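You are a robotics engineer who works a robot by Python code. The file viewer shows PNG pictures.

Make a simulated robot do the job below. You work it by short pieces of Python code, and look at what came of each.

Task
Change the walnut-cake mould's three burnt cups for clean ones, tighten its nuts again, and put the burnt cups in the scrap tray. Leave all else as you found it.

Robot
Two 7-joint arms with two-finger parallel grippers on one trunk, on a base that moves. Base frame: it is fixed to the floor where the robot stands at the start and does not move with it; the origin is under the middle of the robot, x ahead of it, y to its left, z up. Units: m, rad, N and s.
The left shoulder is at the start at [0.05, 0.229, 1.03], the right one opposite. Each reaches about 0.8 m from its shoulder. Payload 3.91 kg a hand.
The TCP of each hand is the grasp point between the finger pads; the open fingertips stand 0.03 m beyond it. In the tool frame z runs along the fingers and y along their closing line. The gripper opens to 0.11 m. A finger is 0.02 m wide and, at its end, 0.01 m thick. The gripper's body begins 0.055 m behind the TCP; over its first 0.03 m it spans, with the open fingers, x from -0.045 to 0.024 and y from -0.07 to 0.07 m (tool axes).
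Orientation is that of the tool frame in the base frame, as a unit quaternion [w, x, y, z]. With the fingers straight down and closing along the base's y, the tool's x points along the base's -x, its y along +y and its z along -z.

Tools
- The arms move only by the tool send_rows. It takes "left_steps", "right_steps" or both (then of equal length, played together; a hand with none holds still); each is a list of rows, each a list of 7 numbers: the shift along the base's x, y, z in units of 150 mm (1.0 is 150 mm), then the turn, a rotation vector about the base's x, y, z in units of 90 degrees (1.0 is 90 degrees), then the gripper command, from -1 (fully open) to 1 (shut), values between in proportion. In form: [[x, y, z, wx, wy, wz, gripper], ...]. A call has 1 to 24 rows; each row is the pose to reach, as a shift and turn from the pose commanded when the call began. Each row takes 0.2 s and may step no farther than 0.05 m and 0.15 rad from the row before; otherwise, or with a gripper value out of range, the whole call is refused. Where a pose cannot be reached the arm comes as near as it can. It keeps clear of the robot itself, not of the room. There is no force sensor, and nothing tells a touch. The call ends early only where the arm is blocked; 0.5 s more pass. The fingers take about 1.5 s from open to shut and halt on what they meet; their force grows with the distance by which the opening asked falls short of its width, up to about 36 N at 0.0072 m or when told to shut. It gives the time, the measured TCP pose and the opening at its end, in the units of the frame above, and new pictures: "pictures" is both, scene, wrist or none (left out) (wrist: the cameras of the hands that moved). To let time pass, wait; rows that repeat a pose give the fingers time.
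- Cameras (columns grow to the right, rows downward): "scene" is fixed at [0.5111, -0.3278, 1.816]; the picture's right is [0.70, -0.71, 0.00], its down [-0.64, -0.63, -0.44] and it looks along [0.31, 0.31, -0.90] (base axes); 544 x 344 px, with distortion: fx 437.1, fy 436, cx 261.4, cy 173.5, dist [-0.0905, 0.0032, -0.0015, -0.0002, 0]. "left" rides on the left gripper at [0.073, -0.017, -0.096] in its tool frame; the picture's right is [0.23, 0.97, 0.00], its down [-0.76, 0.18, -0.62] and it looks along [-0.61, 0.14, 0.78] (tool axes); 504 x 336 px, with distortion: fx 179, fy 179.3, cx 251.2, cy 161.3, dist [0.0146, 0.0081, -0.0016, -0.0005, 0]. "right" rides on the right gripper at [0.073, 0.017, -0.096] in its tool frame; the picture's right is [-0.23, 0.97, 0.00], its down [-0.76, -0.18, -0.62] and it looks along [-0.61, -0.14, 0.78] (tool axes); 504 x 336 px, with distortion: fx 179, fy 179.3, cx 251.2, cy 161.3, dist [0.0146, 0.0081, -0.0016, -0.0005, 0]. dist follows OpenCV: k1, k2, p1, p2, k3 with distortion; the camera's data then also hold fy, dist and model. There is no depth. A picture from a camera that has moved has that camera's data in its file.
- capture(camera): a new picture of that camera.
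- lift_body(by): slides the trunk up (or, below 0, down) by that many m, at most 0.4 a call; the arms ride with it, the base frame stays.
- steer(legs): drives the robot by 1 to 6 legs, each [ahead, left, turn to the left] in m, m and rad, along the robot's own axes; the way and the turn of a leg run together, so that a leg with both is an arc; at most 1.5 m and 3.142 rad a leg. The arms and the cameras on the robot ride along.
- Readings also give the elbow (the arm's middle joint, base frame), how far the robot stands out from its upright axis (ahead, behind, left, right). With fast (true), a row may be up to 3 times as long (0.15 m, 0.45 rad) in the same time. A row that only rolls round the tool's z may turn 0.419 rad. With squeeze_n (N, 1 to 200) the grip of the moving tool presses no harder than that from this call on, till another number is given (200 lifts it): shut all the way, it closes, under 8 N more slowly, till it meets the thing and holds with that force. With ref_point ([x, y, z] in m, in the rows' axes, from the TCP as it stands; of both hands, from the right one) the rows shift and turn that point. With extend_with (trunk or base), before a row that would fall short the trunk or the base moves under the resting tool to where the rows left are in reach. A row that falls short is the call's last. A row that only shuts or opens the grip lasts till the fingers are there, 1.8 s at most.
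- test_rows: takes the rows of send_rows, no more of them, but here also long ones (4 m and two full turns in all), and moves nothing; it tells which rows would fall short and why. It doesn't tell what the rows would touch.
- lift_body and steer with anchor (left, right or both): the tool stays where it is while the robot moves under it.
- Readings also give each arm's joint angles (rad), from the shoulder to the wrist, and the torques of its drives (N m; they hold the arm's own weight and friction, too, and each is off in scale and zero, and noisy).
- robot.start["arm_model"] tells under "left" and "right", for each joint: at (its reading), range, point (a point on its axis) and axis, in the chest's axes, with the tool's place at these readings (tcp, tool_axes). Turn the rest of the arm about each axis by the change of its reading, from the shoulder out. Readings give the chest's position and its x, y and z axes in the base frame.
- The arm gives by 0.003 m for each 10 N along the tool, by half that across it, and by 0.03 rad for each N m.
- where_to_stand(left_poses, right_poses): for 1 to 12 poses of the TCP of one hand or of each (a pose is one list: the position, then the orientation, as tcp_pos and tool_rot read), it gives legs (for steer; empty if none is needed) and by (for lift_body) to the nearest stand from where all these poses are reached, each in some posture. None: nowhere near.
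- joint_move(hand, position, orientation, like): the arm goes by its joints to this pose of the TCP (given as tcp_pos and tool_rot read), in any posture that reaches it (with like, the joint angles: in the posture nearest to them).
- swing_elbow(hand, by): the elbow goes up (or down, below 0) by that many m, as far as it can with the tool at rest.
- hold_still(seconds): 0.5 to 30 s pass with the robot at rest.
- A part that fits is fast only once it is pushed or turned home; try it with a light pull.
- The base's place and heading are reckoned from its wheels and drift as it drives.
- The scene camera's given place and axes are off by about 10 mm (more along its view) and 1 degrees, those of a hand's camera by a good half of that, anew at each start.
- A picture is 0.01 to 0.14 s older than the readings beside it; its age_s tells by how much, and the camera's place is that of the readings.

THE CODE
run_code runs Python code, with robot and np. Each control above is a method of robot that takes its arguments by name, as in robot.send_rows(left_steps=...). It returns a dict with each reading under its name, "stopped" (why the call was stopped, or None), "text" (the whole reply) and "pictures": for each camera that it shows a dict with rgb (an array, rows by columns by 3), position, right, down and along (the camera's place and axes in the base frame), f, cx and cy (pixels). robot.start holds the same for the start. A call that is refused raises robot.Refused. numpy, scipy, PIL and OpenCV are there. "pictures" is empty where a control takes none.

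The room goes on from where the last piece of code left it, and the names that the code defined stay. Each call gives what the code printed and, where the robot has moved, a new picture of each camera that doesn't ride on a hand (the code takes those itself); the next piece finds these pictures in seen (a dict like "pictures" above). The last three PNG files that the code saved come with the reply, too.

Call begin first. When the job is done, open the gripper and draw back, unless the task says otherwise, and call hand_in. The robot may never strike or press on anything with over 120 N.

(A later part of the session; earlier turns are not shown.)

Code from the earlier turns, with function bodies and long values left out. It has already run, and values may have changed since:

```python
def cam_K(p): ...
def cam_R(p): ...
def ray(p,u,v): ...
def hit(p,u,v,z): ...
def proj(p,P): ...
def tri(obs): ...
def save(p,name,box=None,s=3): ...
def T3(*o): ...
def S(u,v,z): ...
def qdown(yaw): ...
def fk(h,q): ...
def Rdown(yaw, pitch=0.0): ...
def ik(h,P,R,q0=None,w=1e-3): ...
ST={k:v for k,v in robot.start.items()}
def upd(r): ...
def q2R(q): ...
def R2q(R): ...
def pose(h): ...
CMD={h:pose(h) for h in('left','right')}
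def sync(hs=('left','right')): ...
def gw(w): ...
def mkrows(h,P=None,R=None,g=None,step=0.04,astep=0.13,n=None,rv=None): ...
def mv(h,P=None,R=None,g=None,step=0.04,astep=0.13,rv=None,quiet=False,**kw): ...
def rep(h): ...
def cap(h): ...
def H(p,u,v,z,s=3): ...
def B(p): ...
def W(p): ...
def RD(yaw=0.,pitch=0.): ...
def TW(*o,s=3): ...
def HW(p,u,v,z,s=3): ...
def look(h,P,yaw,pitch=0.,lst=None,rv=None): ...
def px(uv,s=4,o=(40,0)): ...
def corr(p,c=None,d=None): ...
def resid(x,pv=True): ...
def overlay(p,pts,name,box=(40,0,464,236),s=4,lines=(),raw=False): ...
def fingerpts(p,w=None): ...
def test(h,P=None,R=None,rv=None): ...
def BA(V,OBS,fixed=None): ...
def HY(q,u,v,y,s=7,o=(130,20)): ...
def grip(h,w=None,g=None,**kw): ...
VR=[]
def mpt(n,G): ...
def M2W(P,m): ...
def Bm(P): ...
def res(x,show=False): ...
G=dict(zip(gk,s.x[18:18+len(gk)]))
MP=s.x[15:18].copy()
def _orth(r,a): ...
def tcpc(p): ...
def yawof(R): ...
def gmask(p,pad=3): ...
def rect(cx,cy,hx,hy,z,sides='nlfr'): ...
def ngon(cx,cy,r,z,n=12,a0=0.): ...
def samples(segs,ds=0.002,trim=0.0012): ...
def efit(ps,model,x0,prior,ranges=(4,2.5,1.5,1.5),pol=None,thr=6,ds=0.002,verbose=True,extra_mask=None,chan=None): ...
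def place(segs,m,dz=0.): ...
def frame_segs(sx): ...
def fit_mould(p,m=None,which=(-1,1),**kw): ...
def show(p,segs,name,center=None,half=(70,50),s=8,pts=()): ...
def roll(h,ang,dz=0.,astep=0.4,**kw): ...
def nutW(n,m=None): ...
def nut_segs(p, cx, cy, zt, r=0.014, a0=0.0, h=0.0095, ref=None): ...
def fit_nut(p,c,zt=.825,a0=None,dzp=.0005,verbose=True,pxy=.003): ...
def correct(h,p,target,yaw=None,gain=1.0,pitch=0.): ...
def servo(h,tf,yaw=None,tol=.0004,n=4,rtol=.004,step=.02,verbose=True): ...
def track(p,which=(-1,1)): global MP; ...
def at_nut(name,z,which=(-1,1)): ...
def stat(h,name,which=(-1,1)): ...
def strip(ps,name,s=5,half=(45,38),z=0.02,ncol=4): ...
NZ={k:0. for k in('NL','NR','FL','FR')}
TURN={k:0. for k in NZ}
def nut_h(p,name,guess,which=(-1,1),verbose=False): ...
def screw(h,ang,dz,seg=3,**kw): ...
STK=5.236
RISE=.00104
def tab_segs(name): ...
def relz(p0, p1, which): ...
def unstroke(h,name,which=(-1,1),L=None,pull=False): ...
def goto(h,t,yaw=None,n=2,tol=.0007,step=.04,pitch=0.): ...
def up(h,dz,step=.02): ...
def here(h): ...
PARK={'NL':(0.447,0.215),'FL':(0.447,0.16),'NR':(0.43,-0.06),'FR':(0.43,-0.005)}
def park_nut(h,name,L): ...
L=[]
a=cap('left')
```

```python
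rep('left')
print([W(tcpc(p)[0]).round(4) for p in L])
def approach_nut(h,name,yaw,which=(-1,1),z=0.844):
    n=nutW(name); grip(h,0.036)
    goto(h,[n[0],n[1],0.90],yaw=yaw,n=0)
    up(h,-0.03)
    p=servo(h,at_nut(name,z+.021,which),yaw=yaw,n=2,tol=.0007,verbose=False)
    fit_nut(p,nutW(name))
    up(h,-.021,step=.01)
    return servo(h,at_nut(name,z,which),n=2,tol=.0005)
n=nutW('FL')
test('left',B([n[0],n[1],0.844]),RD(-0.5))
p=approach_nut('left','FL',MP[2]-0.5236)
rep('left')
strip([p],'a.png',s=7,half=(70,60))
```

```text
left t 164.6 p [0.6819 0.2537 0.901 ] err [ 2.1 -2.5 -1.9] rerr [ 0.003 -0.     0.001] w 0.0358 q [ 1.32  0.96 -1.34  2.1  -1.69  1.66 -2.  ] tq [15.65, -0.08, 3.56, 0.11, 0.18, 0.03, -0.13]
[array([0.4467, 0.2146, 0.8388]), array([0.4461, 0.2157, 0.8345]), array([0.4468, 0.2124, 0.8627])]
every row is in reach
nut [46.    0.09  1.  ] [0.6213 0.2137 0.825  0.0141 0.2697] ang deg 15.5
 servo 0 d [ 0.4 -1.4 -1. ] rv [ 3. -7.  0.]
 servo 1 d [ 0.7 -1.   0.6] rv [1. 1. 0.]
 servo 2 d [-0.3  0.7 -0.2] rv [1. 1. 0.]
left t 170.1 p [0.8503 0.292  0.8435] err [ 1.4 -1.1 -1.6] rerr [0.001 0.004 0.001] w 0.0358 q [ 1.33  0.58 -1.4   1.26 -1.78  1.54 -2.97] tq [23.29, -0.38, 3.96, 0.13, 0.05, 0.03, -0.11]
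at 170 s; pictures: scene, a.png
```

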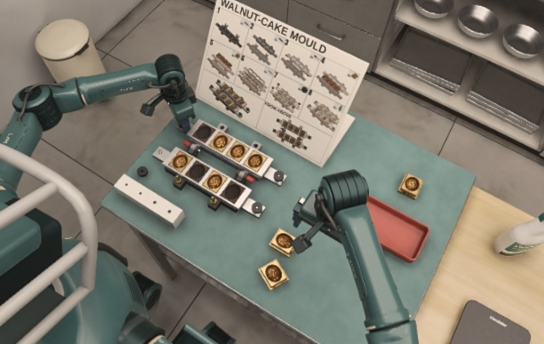

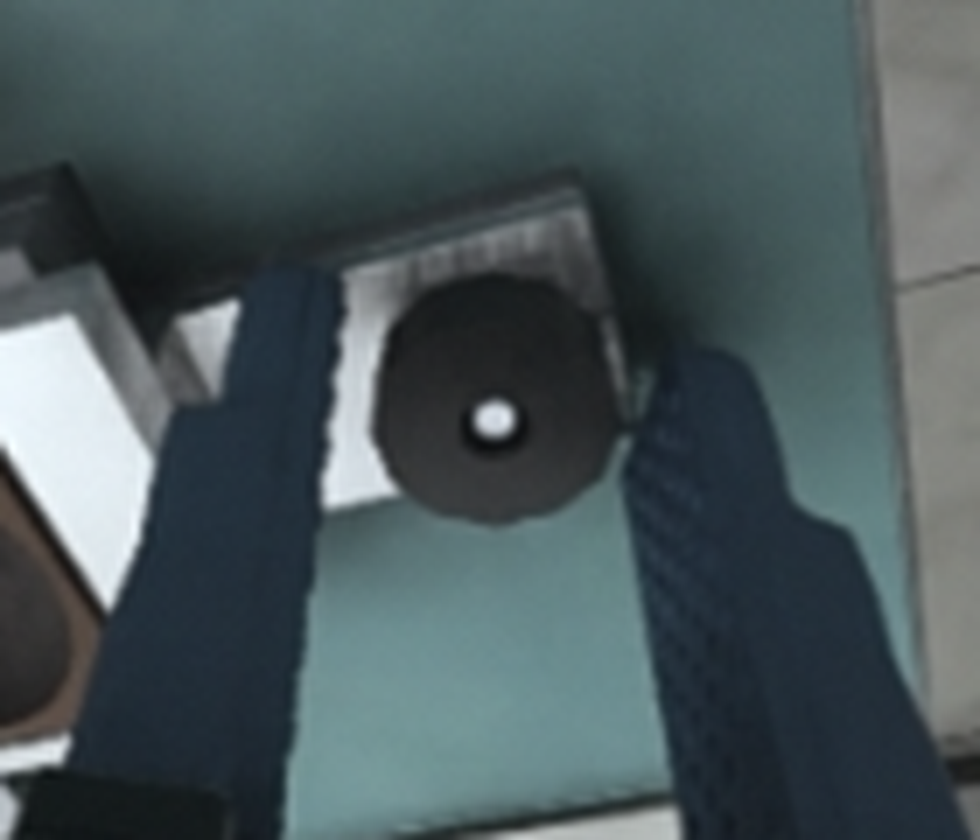

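```python
roll('left',0.5236,astep=.3,quiet=True)
p=servo('left',at_nut('FL',0.844),n=2,tol=.0005)
grip('left',g=1.0); stat('left','FL')
tot=0
for a in (.05,.05,.05,.05,.1,.2,.5):
    roll('left',a,quiet=True); tot+=a; print(round(tot,2),ST['left_width'],ST['left_joint torques'],ST['left_joint angles'][6])
screw('left',STK-tot,RISE); TURN['FL']=STK; NZ['FL']=.001; print(ST['left_joint angles'],ST['left_joint torques'])
grip('left',0.036); roll('left',-STK,astep=.38,quiet=True); p=cap('left'); print(nut_h(p,'FL',.001))
L=[p]
unstroke('left','FL',L=L)
unstroke('left','FL',L=L,pull=True)
strip(L,'a.png',ncol=3,s=5)
```

```text
servo 0 d [-1.1  0.7  1. ] rv [-2. -1.  0.]
 servo 1 d [-0.7 -0.  -0.7] rv [0. 1. 0.]
 servo 2 d [-0.2 -0.7  0.1] rv [-0. -1.  0.]
  yaw 0.026 cmd 0.028 tcp-stud [-0.  -5.  19.2] mould [0.5717 0.0641 0.023  0.0028] w 0.027 q7 -2.447 tq [21.87, 0.86, 3.44, -0.47, -0.02, 0.55, -0.07]
0.05 0.027 [22.08, 1.73, 3.49, -0.2, -0.45, 0.36, -0.01] -2.402
0.1 0.027 [20.92, 1.62, 3.58, 0.45, -0.05, 0.44, 0.01] -2.349
0.15 0.027 [20.18, 1.16, 3.07, -0.03, 0.01, 0.55, 0.03] -2.302
0.2 0.027 [20.85, 0.97, 3.52, 0.12, -0.01, 0.69, -0.02] -2.251
0.3 0.027 [21.08, 1.11, 3.71, 0.04, -0.06, 0.63, 0.0] -2.15
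0.5 0.027 [20.38, 1.14, 3.51, 0.14, -0.18, 0.39, 0.0] -1.95
1.0 0.027 [21.38, 1.09, 3.18, 0.37, -0.06, 0.58, -0.05] -1.45
[1.087, 0.508, -0.974, 1.283, -2.079, 1.745, 2.723] [20.59, 0.14, 2.76, 1.76, 0.3, 0.62, -0.07]
(np.float64(0.0015149376871790511), np.float64(-0.23027286945533726))
FL turns 1.67 d [-0.1  0.4 -0.3] w 0.0259 rise 2.3 ang 9.4 q [42.    0.06  0.98] MP [0.57   0.0623 0.024 ] tq 22.35 20.32 -0.06
  pull [0.  0.1] [22.1, 1.43, 3.31, 1.69, -0.23, 0.71, -0.05] [24.15, 3.09, 4.03, 1.94, -0.06, 1.12, -0.18]
FL turns 2.50 d [ 0.1 -1.3  1.2] w 0.0265 rise 3.0 ang 10.1 q [41.    0.07  0.98] MP [0.5707 0.0617 0.0254] tq 22.83 22.1 -0.05
at 204 s; pictures: scene, a.png
```

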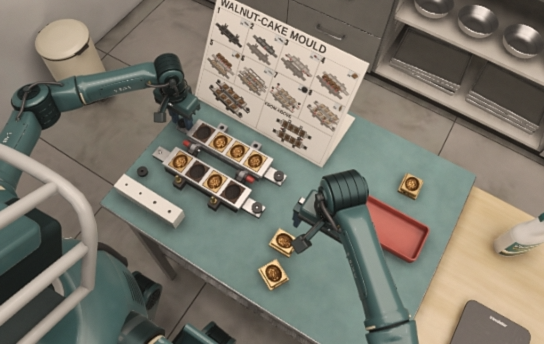

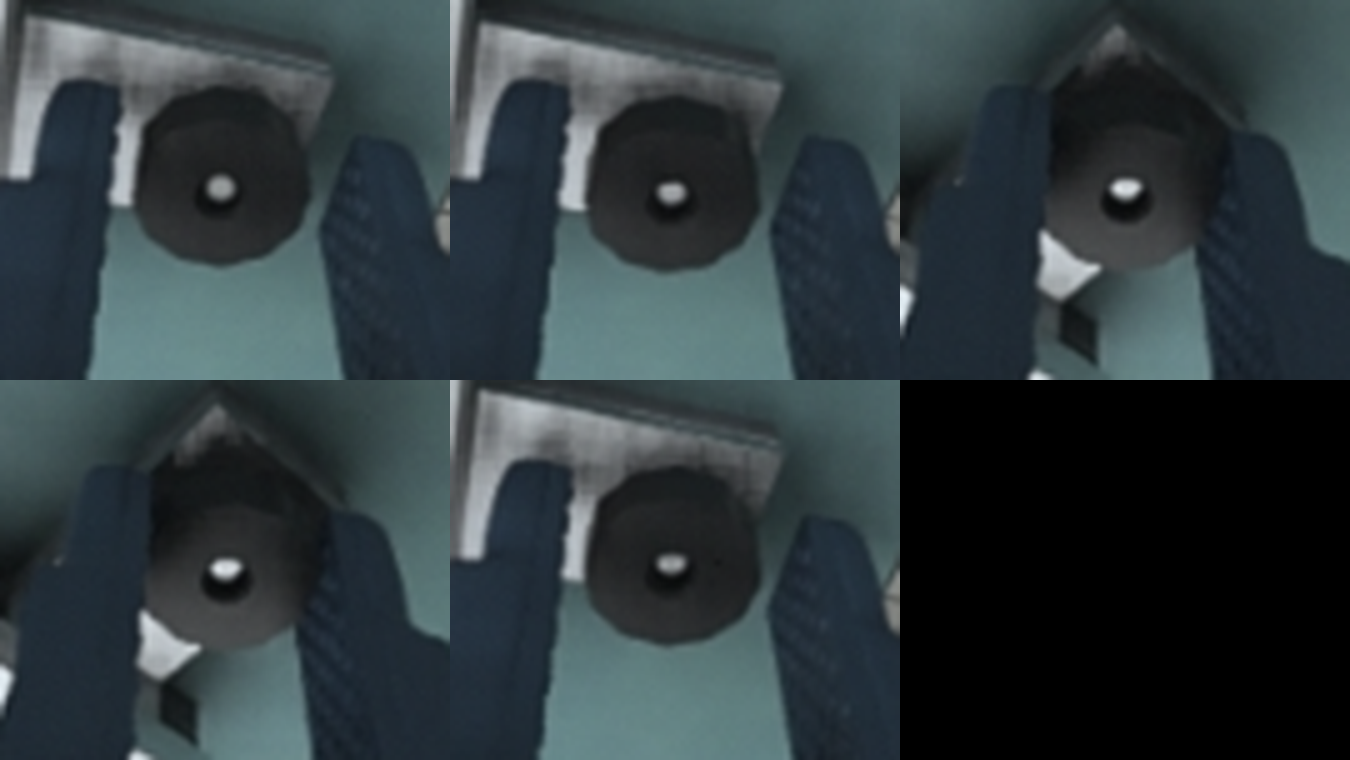

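```python
def at_nut(name,z,which=(-1,1)):
    def tf(p):
        x=track(p,which); n=nutW(name,x)
        f=fit_nut(p,n,zt=.825+NZ[name]+.5*x[3],dzp=.0003,pxy=.002,verbose=False)
        if efit.q[0]>15 and efit.q[2]>.7:
            if np.linalg.norm(f[:2]-n[:2])>.0015: print('   nut/mould fit differ',((f[:2]-n[:2])*1000).round(1))
            n[:2]=.35*n[:2]+.65*f[:2]
        return np.array([n[0],n[1],z+.5*x[3]])
    return tf
L=[]
for i in range(3):
    if unstroke('left','FL',L=L,pull=True): break
strip(L,'a.png',ncol=4,s=4)
```

```text
pull [0. 0.] [23.81, 1.72, 3.86, 0.97, -0.72, 0.06, -0.07] [26.56, 2.76, 4.77, 1.96, -0.52, 0.51, -0.1]
FL turns 3.33 d [-0.1 -1.   0.1] w 0.0267 rise 3.8 ang 10.0 q [43.    0.09  1.  ] MP [0.5714 0.0615 0.0258] tq 22.48 23.81 -0.07
  pull [3.  2.9] [23.04, 0.21, 3.31, 1.37, 0.15, 0.03, -0.04] [22.91, 0.59, 3.6, 1.75, 0.16, 0.06, -0.11]
  seems free at turns 4.17
at 221 s; pictures: scene, a.png
```

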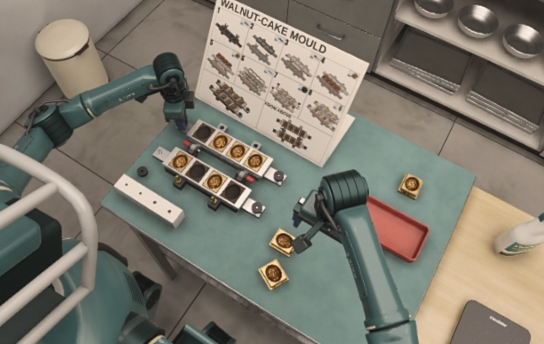

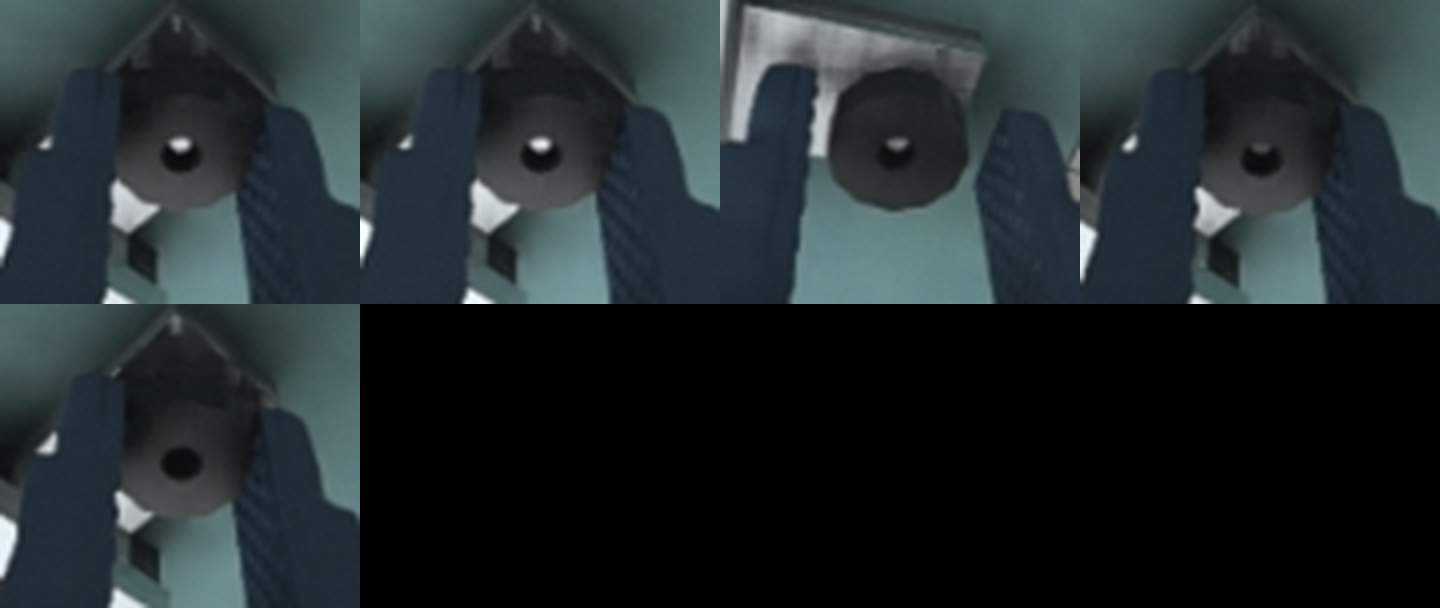

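```python
def park_nut(h,name,L,back):
    up(h,0.012,step=.004); print(ST[h+'_joint torques'])
    up(h,0.905-here(h)[0][2])
    roll(h,back,astep=.38,quiet=True)
    x,y=PARK[name]
    goto(h,[x,y,0.90],yaw=0.02,n=0); L.append(goto(h,[x,y,0.84],yaw=0.02,n=1,step=.02))
    t0=ST[h+'_joint torques']
    L.append(goto(h,[x,y,0.834],yaw=0.02,n=0,step=.005)); print(here(h),t0,ST[h+'_joint torques'])
    grip(h,0.036); up(h,0.03); p=cap(h); L.append(p)
    f=fit_nut(p,(x,y),zt=.8145); PARK[name]=(f[0],f[1]); up(h,0.04)
L=[]; park_nut('left','FL',L,-5.24); strip(L,'a.png',ncol=3,s=4,half=(55,60))
goto('left',[0.44,0.27,1.0],yaw=0,n=0)
n=nutW('NR')
test('right',B([n[0],n[1],0.9]),rv=[0,0,-4.7])
rep('right')
```

```text
[22.8, 0.55, 3.33, 1.8, 0.17, 0.03, -0.15]
(array([0.44923792, 0.16117543, 0.83256554]), np.float64(0.01862494787573122)) [17.34, -0.02, 3.83, 0.37, 0.23, 0.1, -0.12] [16.31, 0.94, 3.77, 0.91, 0.08, -0.08, -0.15]
nut [43.   0.1  1. ] [0.4471 0.1608 0.8145 0.0142 0.206 ] ang deg 11.8
every row is in reach
right t 233.9 p [ 0.8211 -0.2198  1.0194] err [-1.2  0.1 -0.6] rerr [ 0.004 -0.004  0.002] w 0.1098 q [ 1.98  1.07 -1.75  1.92 -1.33  1.67 -2.3 ] tq [9.65, -4.26, 5.46, -1.01, 0.22, 0.37, -0.06]
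at 234 s; pictures: scene, a.png
```

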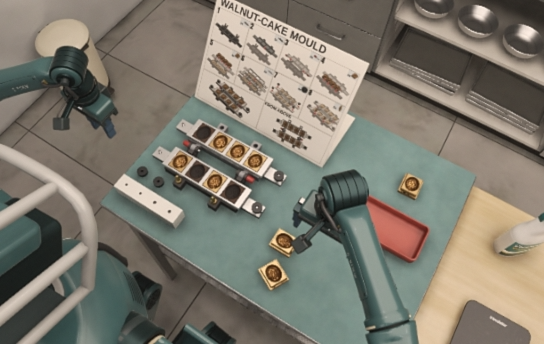

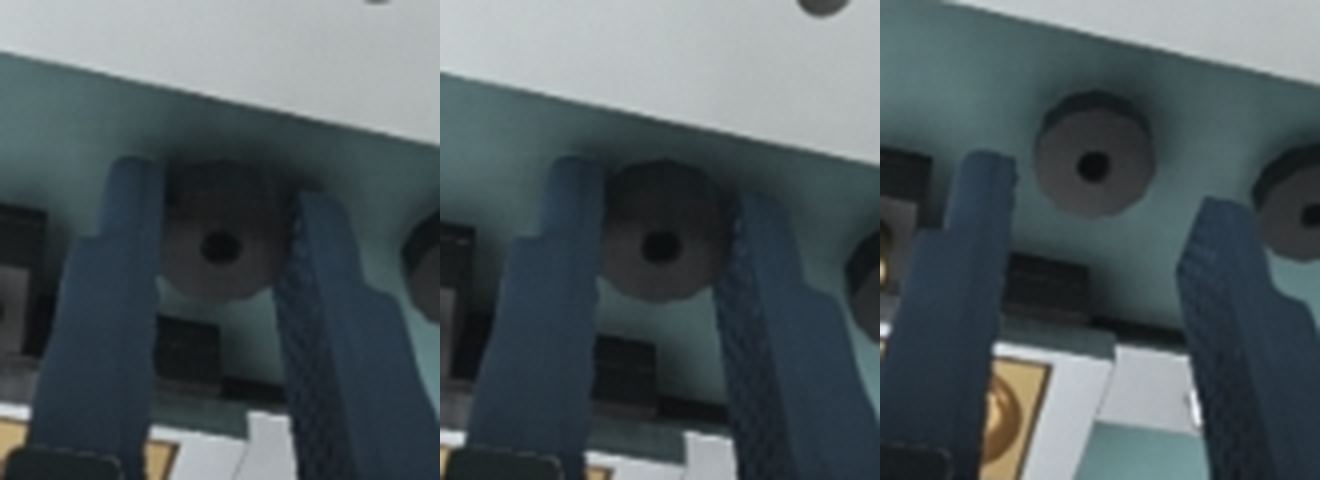

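```python
grip('right',0.0); p=cap('right'); P,R=tcpc(p)
overlay(p,[P+R@[.01,0,z] for z in(.028,.015,0,-.015,-.03)],'a.png',box=(190,100,320,220),s=7)
grip('right',0.036)
roll('right',-4.69,astep=.38,quiet=True)
p=approach_nut('right','NR',MP[2]-9*.5236); rep('right')
strip([p],'b.png',s=7,half=(70,60))
```

```text
nut [47.    0.11  0.96] [ 0.5236 -0.093   0.8251  0.0142 -0.1658] ang deg 20.5
 servo 0 d [ 1.7 -0.   0.3] rv [-3. -1.  0.]
 servo 1 d [ 0.   0.1 -0.5] rv [-2. -3.  0.]
 servo 2 d [ 0.  -0.  -0.4] rv [-2. -3.  0.]
right t 244.7 p [ 0.8238 -0.0284  0.8458] err [-0.2  1.   0.1] rerr [0.008 0.002 0.005] w 0.0364 q [ 1.78  0.41 -2.1   1.67 -1.4   1.12  2.71] tq [13.71, -1.68, 5.35, -0.96, 0.17, 0.35, -0.14]
at 245 s; pictures: scene, a.png, b.png
```

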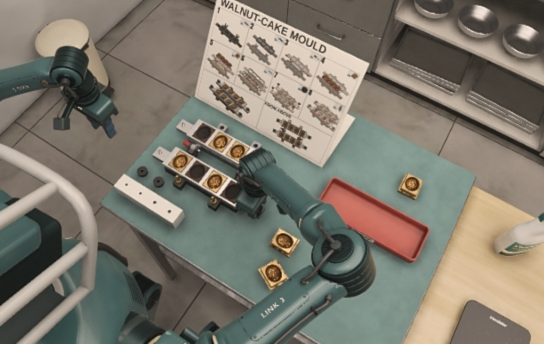

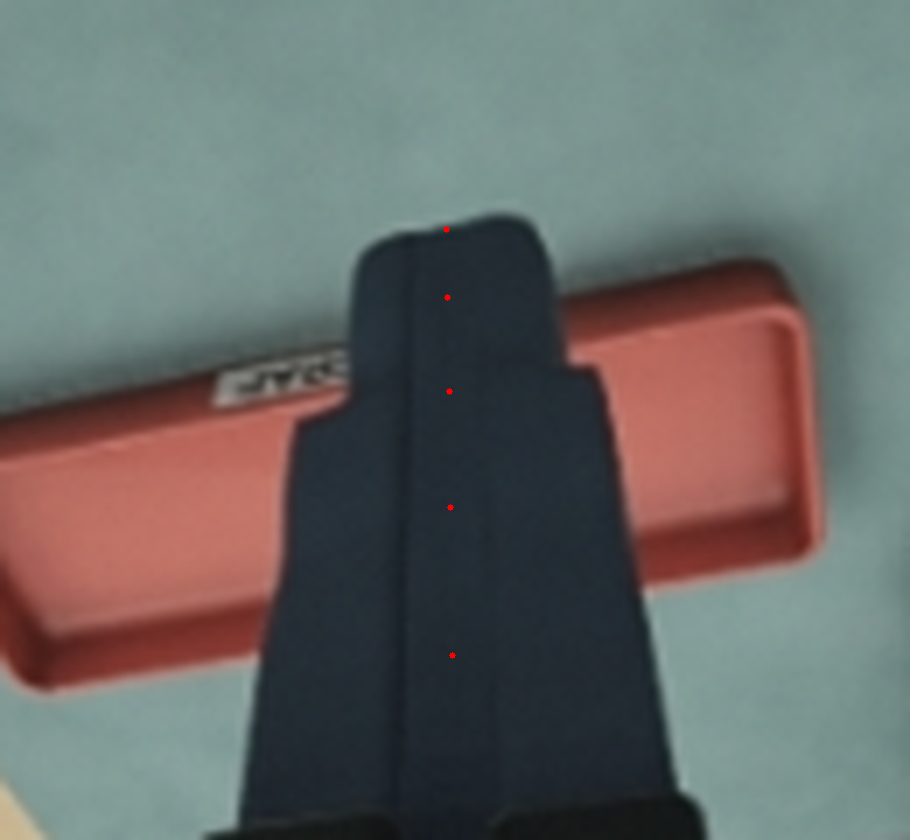

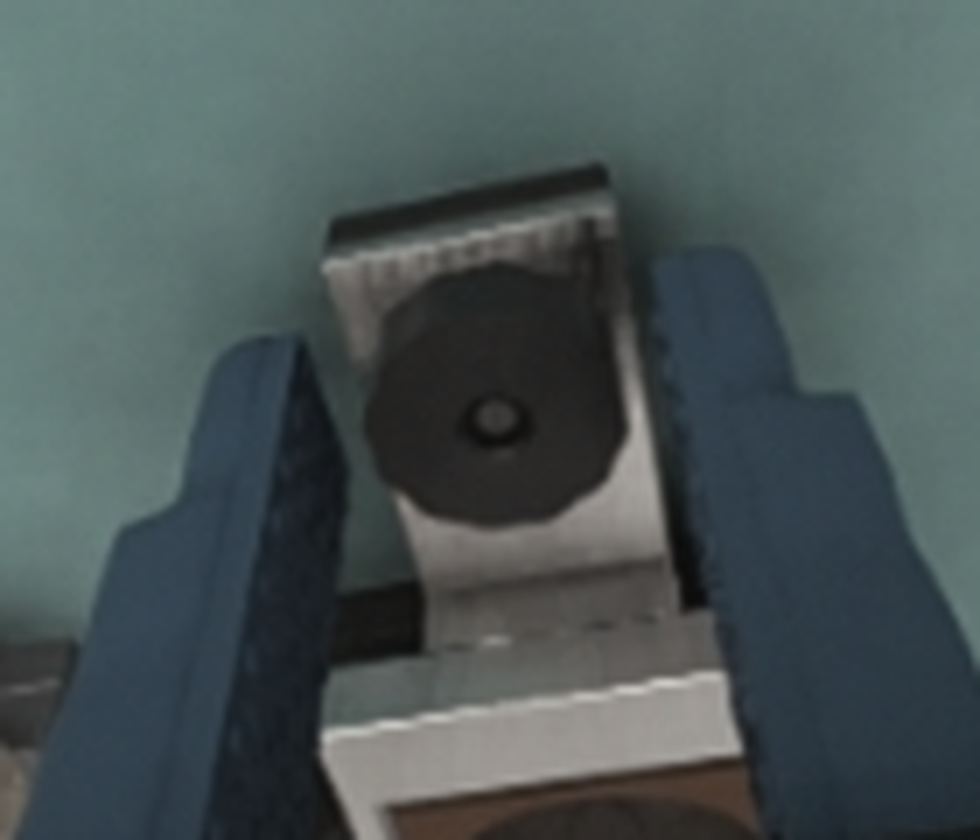

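```python
L=[]
for i in range(6):
    if unstroke('right','NR',L=L,pull=i>=4): break
strip(L,'a.png',ncol=3,s=4)
```

```text
NR turns 0.83 d [ 0.   0.  -0.4] w 0.0268 rise 2.0 ang 16.0 q [44.    0.09  0.98] MP [0.5713 0.0593 0.0207] tq 13.82 14.49 -0.12
NR turns 1.67 d [ 0.   0.1 -0.3] w 0.026 rise 2.8 ang 8.9 q [40.    0.08  1.  ] MP [0.5736 0.0595 0.021 ] tq 13.83 14.31 -0.15
NR turns 2.50 d [-0.1  0.  -0.1] w 0.0264 rise 3.7 ang 10.6 q [43.    0.11  0.91] MP [0.5718 0.0594 0.0219] tq 13.41 13.85 -0.09
NR turns 3.33 d [-0.2 -0.1 -0.1] w 0.0268 rise 3.0 ang 15.6 q [32.    0.27  0.88] MP [0.5724 0.0602 0.0202] tq 13.87 15.67 -0.02
  pull [2.2 4. ] [13.07, -1.41, 4.85, 0.75, 0.7, 0.89, -0.09] [13.78, -0.98, 5.91, 0.52, 0.31, 0.49, -0.02]
  seems free at turns 4.17
at 289 s; pictures: scene, a.png
```

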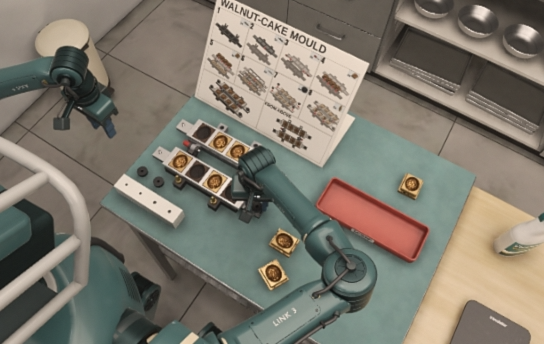

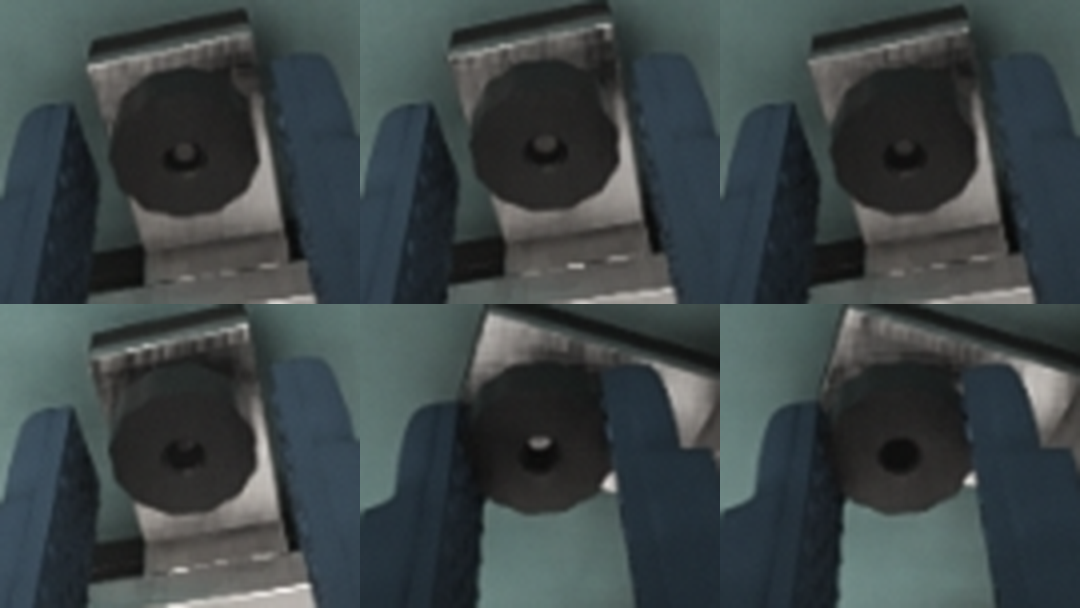

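```python
L=[]; park_nut('right','NR',L,-0.53); strip(L,'a.png',ncol=3,s=4,half=(55,60))
up('right',0.02)
n=nutW('FR')
goto('right',[0.55,-0.09,0.93],yaw=0,n=0)
roll('right',-4.69,astep=.38,quiet=True)
test('right',B([n[0],n[1],0.844]))
p=approach_nut('right','FR',MP[2]-9*.5236); rep('right')
strip([p],'b.png',s=7,half=(70,60))
```

```text
[13.9, -1.24, 5.99, 0.44, 0.32, 0.41, -0.04]
(array([ 0.42742141, -0.05885114,  0.83474092]), np.float64(0.011930977675883777)) [11.21, -1.17, 5.21, 0.87, 0.17, 0.23, -0.11] [11.77, -1.86, 5.45, 0.75, 0.13, 0.32, -0.05]
nut [48.    0.06  1.  ] [ 0.4267 -0.0586  0.8145  0.0139  0.1494] ang deg 8.6
every row is in reach
nut [48.    0.08  0.96] [ 0.6272 -0.089   0.8251  0.0142 -0.2409] ang deg 16.2
 servo 0 d [-1.4  0.2 -0.5] rv [ 3. -2.  0.]
 servo 1 d [-0.2  0.5 -0.3] rv [ 5. -1.  0.]
 servo 2 d [ 0.2 -0.1 -0.5] rv [ 5. -1.  0.]
right t 307.7 p [ 0.9236 -0.0017  0.8455] err [-0.6  1.5  0.2] rerr [-0.003  0.003  0.001] w 0.036 q [ 1.5   0.27 -1.78  1.09 -1.52  1.34  2.38] tq [16.19, -1.89, 4.5, -0.38, 0.14, 0.31, 0.02]
at 308 s; pictures: scene, a.png, b.png
```

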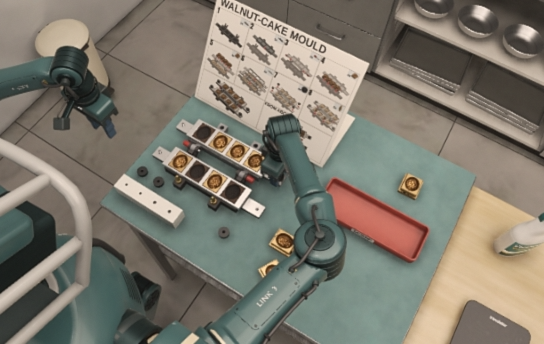

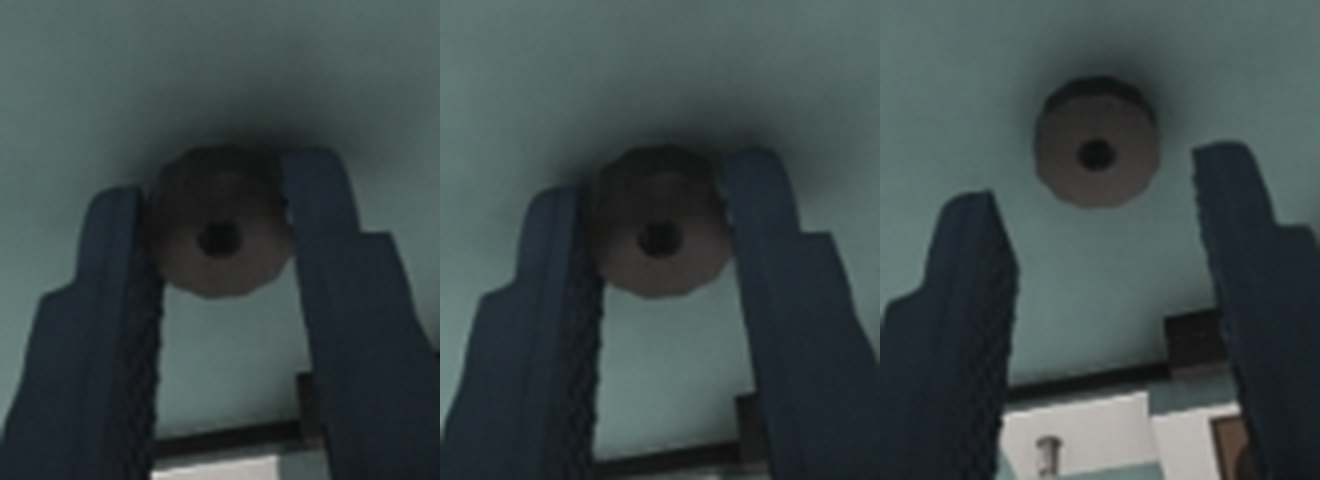

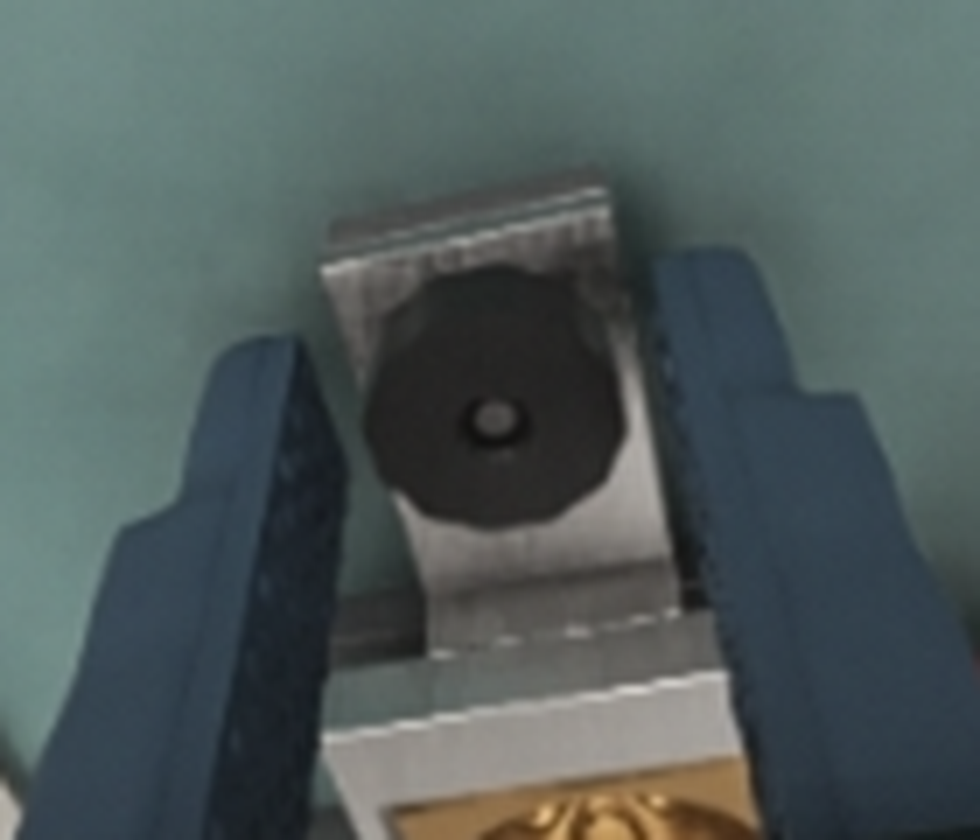

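```python
L=[]
for i in range(6):
    if unstroke('right','FR',L=L,pull=i>=4): break
    NZ['FR']=TURN['FR']/2/np.pi*.00125
strip(L,'a.png',ncol=3,s=4)
```

```text
FR turns 0.83 d [ 0.5 -1.2 -0.7] w 0.027 rise 2.0 ang 16.0 q [44.   0.1  1. ] MP [0.5716 0.0603 0.0202] tq 15.38 14.53 -0.13
FR turns 1.67 d [0.  0.4 0.4] w 0.0259 rise 2.8 ang 8.6 q [41.    0.13  0.88] MP [0.5726 0.0592 0.0195] tq 16.06 16.93 -0.17
FR turns 2.50 d [0.2 0.3 1.1] w 0.0264 rise 3.6 ang 10.9 q [37.    0.07  0.92] MP [0.5716 0.0595 0.0224] tq 15.86 16.38 -0.12
FR turns 3.33 d [-0.7  0.4 -0.7] w 0.0269 rise 4.6 ang 10.5 q [38.    0.09  0.89] MP [0.5724 0.0598 0.0231] tq 16.28 16.58 -0.13
  pull [1.5 1.4] [16.71, -0.41, 4.39, -1.01, -0.74, -0.09, -0.16] [18.1, 0.45, 5.33, -1.16, -0.66, -0.03, -0.01]
FR turns 4.17 d [-0.7  1.2 -2.1] w 0.0255 rise 5.2 ang 9.8 q [43.    0.06  0.95] MP [0.5727 0.0598 0.0258] tq 16.24 16.71 -0.16
  pull [0.1 0. ] [15.93, -1.2, 5.64, -1.06, -0.48, -0.28, -0.09] [18.37, 0.06, 6.04, -0.78, -0.43, -0.22, -0.08]
FR turns 5.00 d [-0.3  0.4 -0.3] w 0.0263 rise 5.2 ang 9.8 q [44.    0.1   0.98] MP [0.572  0.0586 0.0224] tq 15.75 15.93 -0.09
at 366 s; pictures: scene, a.png
```

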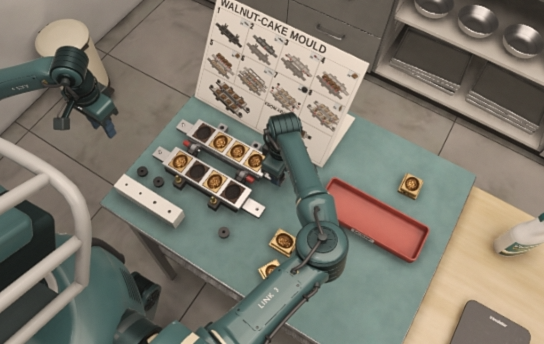

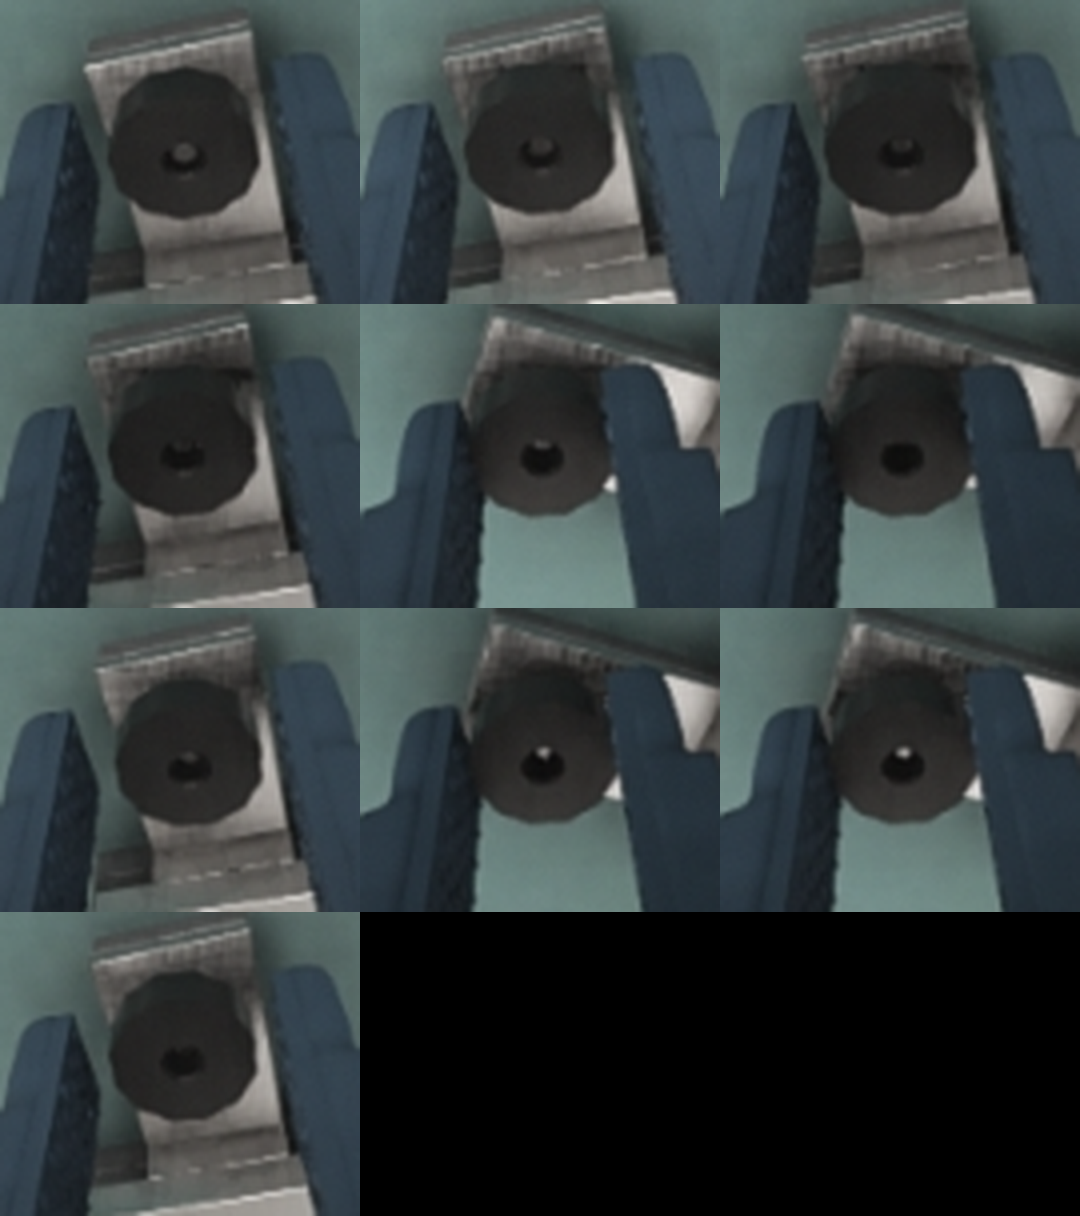

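```python
NZ['FR']=.005
h='right'
p=servo(h,at_nut('FR',0.849),n=3,tol=.0004)
grip(h,g=1.0); L=[stat(h,'FR')]
up(h,.003); L.append(stat(h,'FR'))
roll(h,0.6,quiet=True); L.append(stat(h,'FR'))
roll(h,0.9,quiet=True); L.append(stat(h,'FR'))
strip(L,'a.png',ncol=4,s=4)
```

```text
servo 0 d [-0.   0.1 -1.7] rv [-2.  4.  0.]
 servo 1 d [-0.1  0.2  0.1] rv [-4.  4.  0.]
 servo 2 d [-0.2 -0.  -0.1] rv [ 1. -2.  0.]
  yaw 1.597 cmd 1.594 tcp-stud [ 0.1  0.2 24.3] mould [0.5716 0.0592 0.0243 0.0009] w 0.027 q7 2.365 tq [16.28, -1.51, 5.09, -0.33, 0.11, 0.26, -0.07]
  yaw 1.598 cmd 1.594 tcp-stud [ 0.1  0.4 26.6] mould [ 0.5716  0.059   0.0244 -0.0012] w 0.027 q7 2.367 tq [16.26, -0.55, 4.86, -0.39, 0.14, 0.29, -0.05]
  yaw 2.201 cmd 2.194 tcp-stud [ 1.3 -0.5 29. ] mould [ 5.714e-01  5.880e-02  2.470e-02 -4.000e-04] w 0.027 q7 1.765 tq [16.09, -1.49, 5.17, -0.07, 0.14, 0.36, -0.11]
  yaw 3.095 cmd 3.094 tcp-stud [ 0.9 -0.  27.8] mould [5.706e-01 5.960e-02 2.890e-02 1.000e-04] w 0.027 q7 0.864 tq [15.62, 0.75, 4.69, -1.12, -0.25, 0.56, -0.06]
at 370 s; pictures: scene, a.png
```

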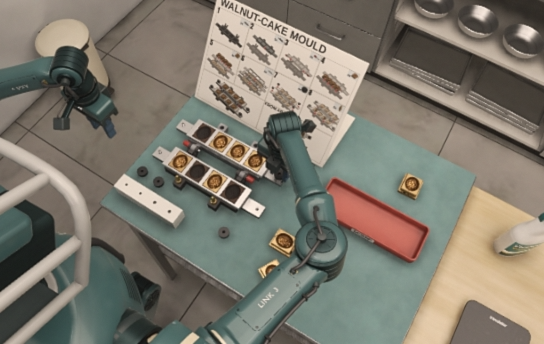

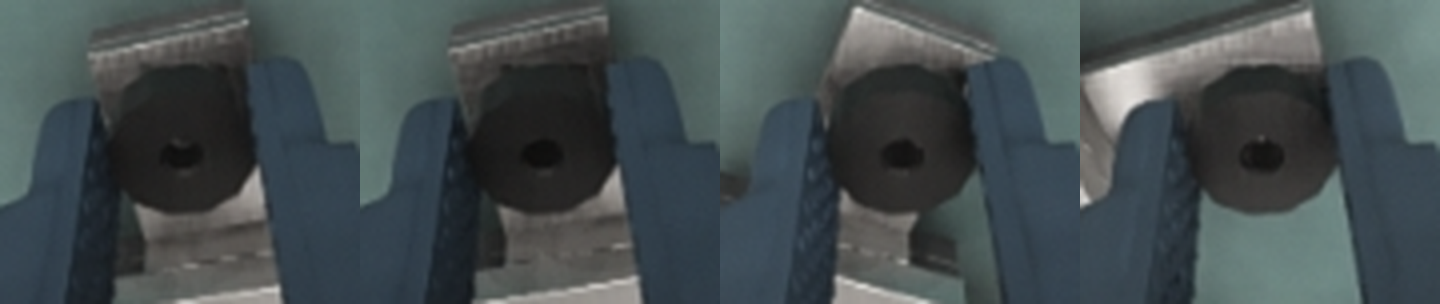

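```python
L=[]; park_nut('right','FR',L,3.19); strip(L,'a.png',ncol=3,s=4,half=(55,60))
goto('right',[0.50,-0.05,0.97],yaw=0,n=0)
a=cap('right'); x,S_=fit_mould(a); MP=x[:3].copy(); save(a,'b.png',box=(40,0,464,236),s=4); print(PARK)
```

```text
[16.53, -1.4, 5.3, 0.15, 0.25, 0.37, -0.11]
(array([ 0.43113003, -0.00479147,  0.83401053]), np.float64(0.017669823957813503)) [11.56, -1.86, 5.84, 0.37, 0.28, 0.35, -0.14] [10.63, -1.39, 4.64, 1.02, 0.01, -0.03, 0.0]
nut [43.    0.05  1.  ] [ 0.4322 -0.0048  0.8145  0.014   0.1543] ang deg 8.8
efit n 601 med|e| 0.23 inl 0.96 x [5.718e-01 5.950e-02 2.200e-02 1.000e-04]
{'NL': (np.float64(0.44830529194012136), np.float64(0.2150869326030329)), 'FL': (np.float64(0.4470870857996837), np.float64(0.16076157503495986)), 'NR': (np.float64(0.4266863685277007), np.float64(-0.058598824736355935)), 'FR': (np.float64(0.43224954597002274), np.float64(-0.004825063514098926))}
at 382 s; pictures: scene, a.png, b.png
```

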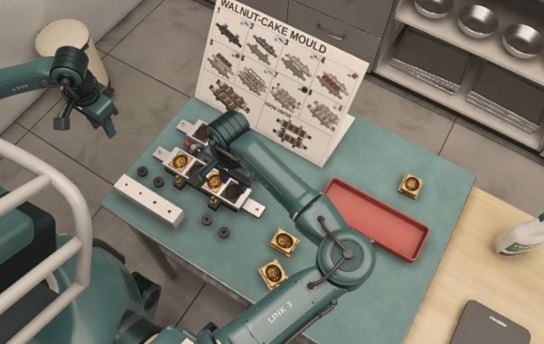

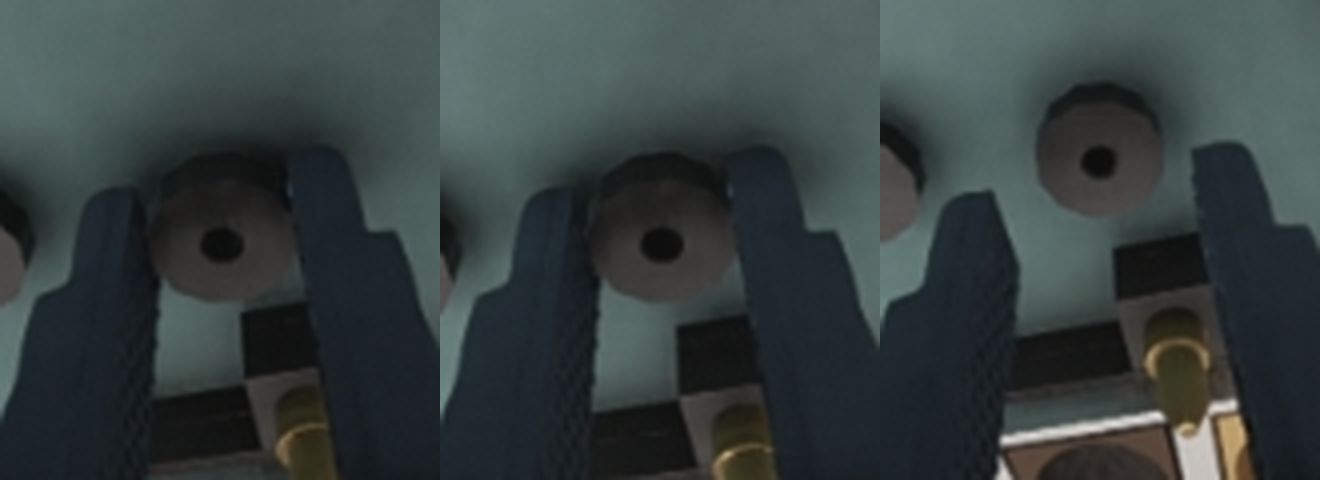

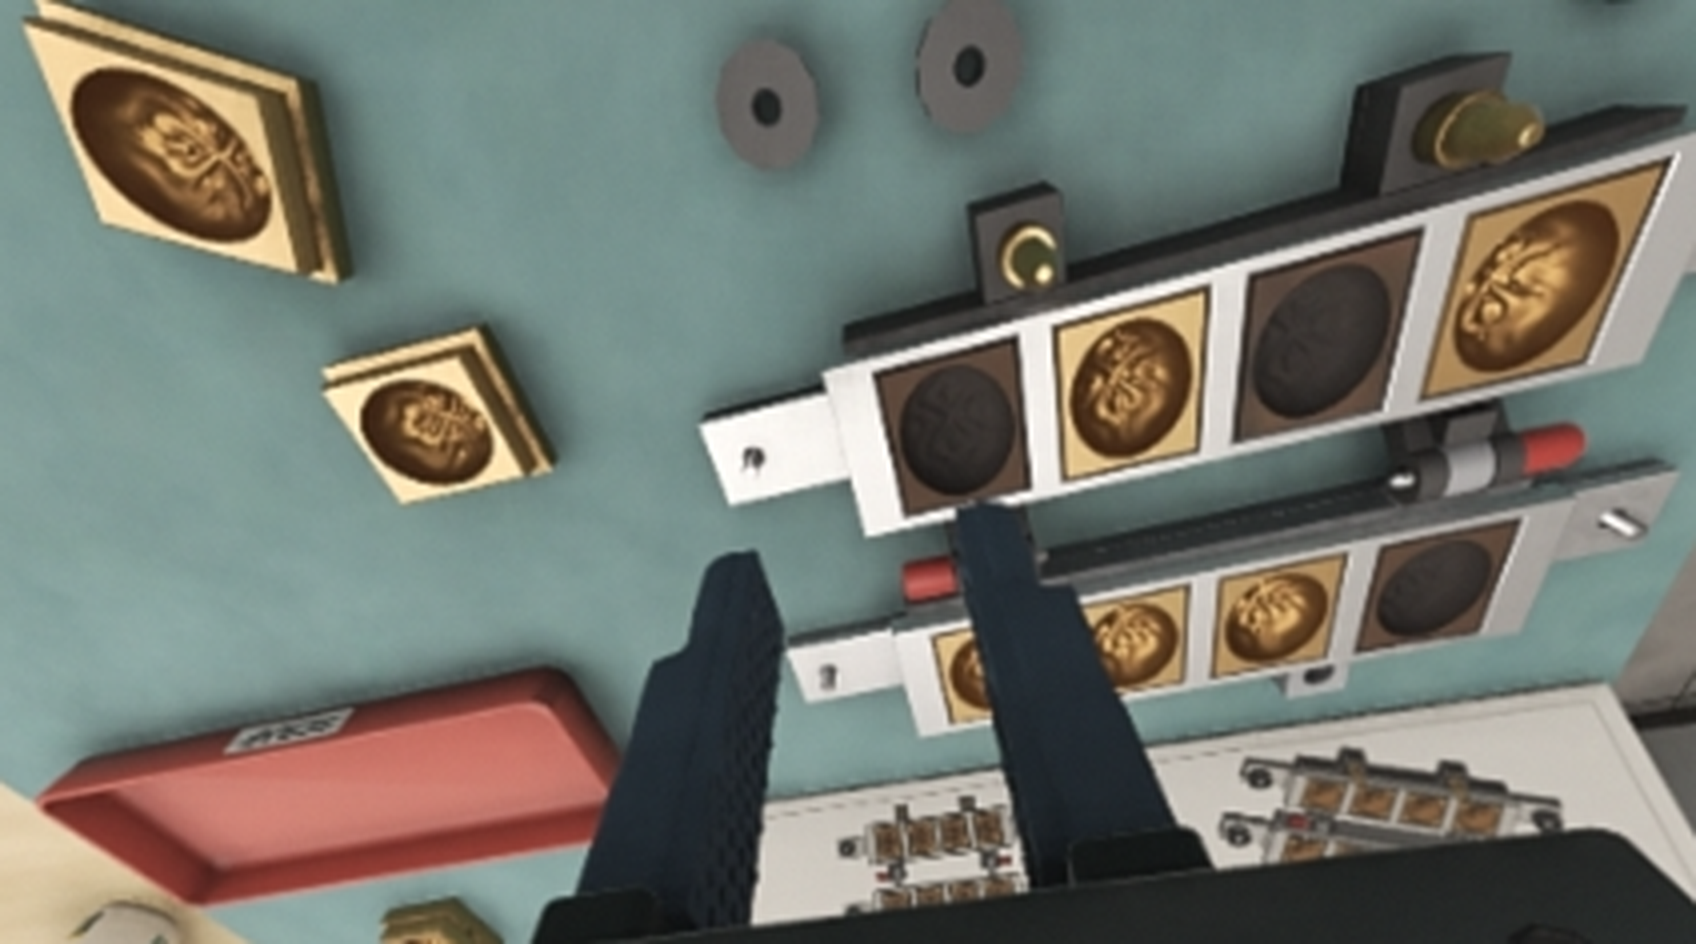

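```python
def T4(*o):
    X,res=tri([(corr(p),*px(uv)) for p,uv in o]); print(W(X).round(4),res); return W(X)
c1=T4((a,(324,392)),(VR[1],(96,266)),(VR[3],(1431,443)))
c2=T4((a,(466,346)),(VR[1],(258,222)),(VR[3],(1281,472)))
c3=T4((a,(528,474)),(VR[1],(362,385)),(VR[3],(1296,361)))
c4=T4((a,(402,503)),(VR[1],(222,420)),(VR[3],(1465,313)))
print(np.linalg.norm(c1-c2),np.linalg.norm(c2-c3),np.linalg.norm(c3-c4),np.linalg.norm(c4-c1),(c1+c2+c3+c4)/4)
f2=T4((a,(477,326)),(VR[1],(287,196)),(VR[3],(1263,469)))
f3=T4((a,(549,470)),(VR[1],(402,380)),(VR[3],(1272,337)))
f1=T4((a,(323,372)),(VR[1],(103,248)))
print(np.linalg.norm(f1-f2),np.linalg.norm(f2-f3))
grip('right',0.07)
goto('right',[0.47,-0.21,0.93],yaw=0,n=0); ca=cap('right'); save(ca,'a.png',box=(40,0,464,236),s=4)
goto('right',[0.63,-0.36,0.96],yaw=0,pitch=0.2,n=0); cb=cap('right'); save(cb,'b.png',box=(40,0,464,236),s=4)
```

```text
[ 0.4673 -0.2174  0.8238] [array([-0.2, -0.6]), array([-1.3,  0.9]), array([-1.1, -0.2])]
[ 0.4658 -0.1701  0.8204] [array([-1.4,  0.8]), array([-0.2, -0.6]), array([-1.4, -0.1])]
[ 0.5073 -0.1687  0.8239] [array([-0.2,  0.1]), array([ 0.1, -0. ]), array([-0.1,  0. ])]
[ 0.5087 -0.2194  0.8204] [array([ 0.2, -0.2]), array([-0.2,  0.3]), array([ 0.1, -0. ])]
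0.047481095987665034 0.04162450726834623 0.050819801743212066 0.041622627059764654 [ 0.48727074 -0.19388895  0.82212166]
[ 0.4624 -0.1683  0.8093] [array([-0.8,  0.2]), array([-1.8,  0.1]), array([-1.8, -0.3])]
[ 0.5115 -0.1668  0.8105] [array([ 0.4, -0.5]), array([-0.5,  0.6]), array([ 0., -0.])]
[ 0.464  -0.2225  0.8112] [array([ 0.3, -0.5]), array([-0.4,  0.6])]
0.054188893911583276 0.04918934367615952
at 386 s; pictures: scene, a.png, b.png
```

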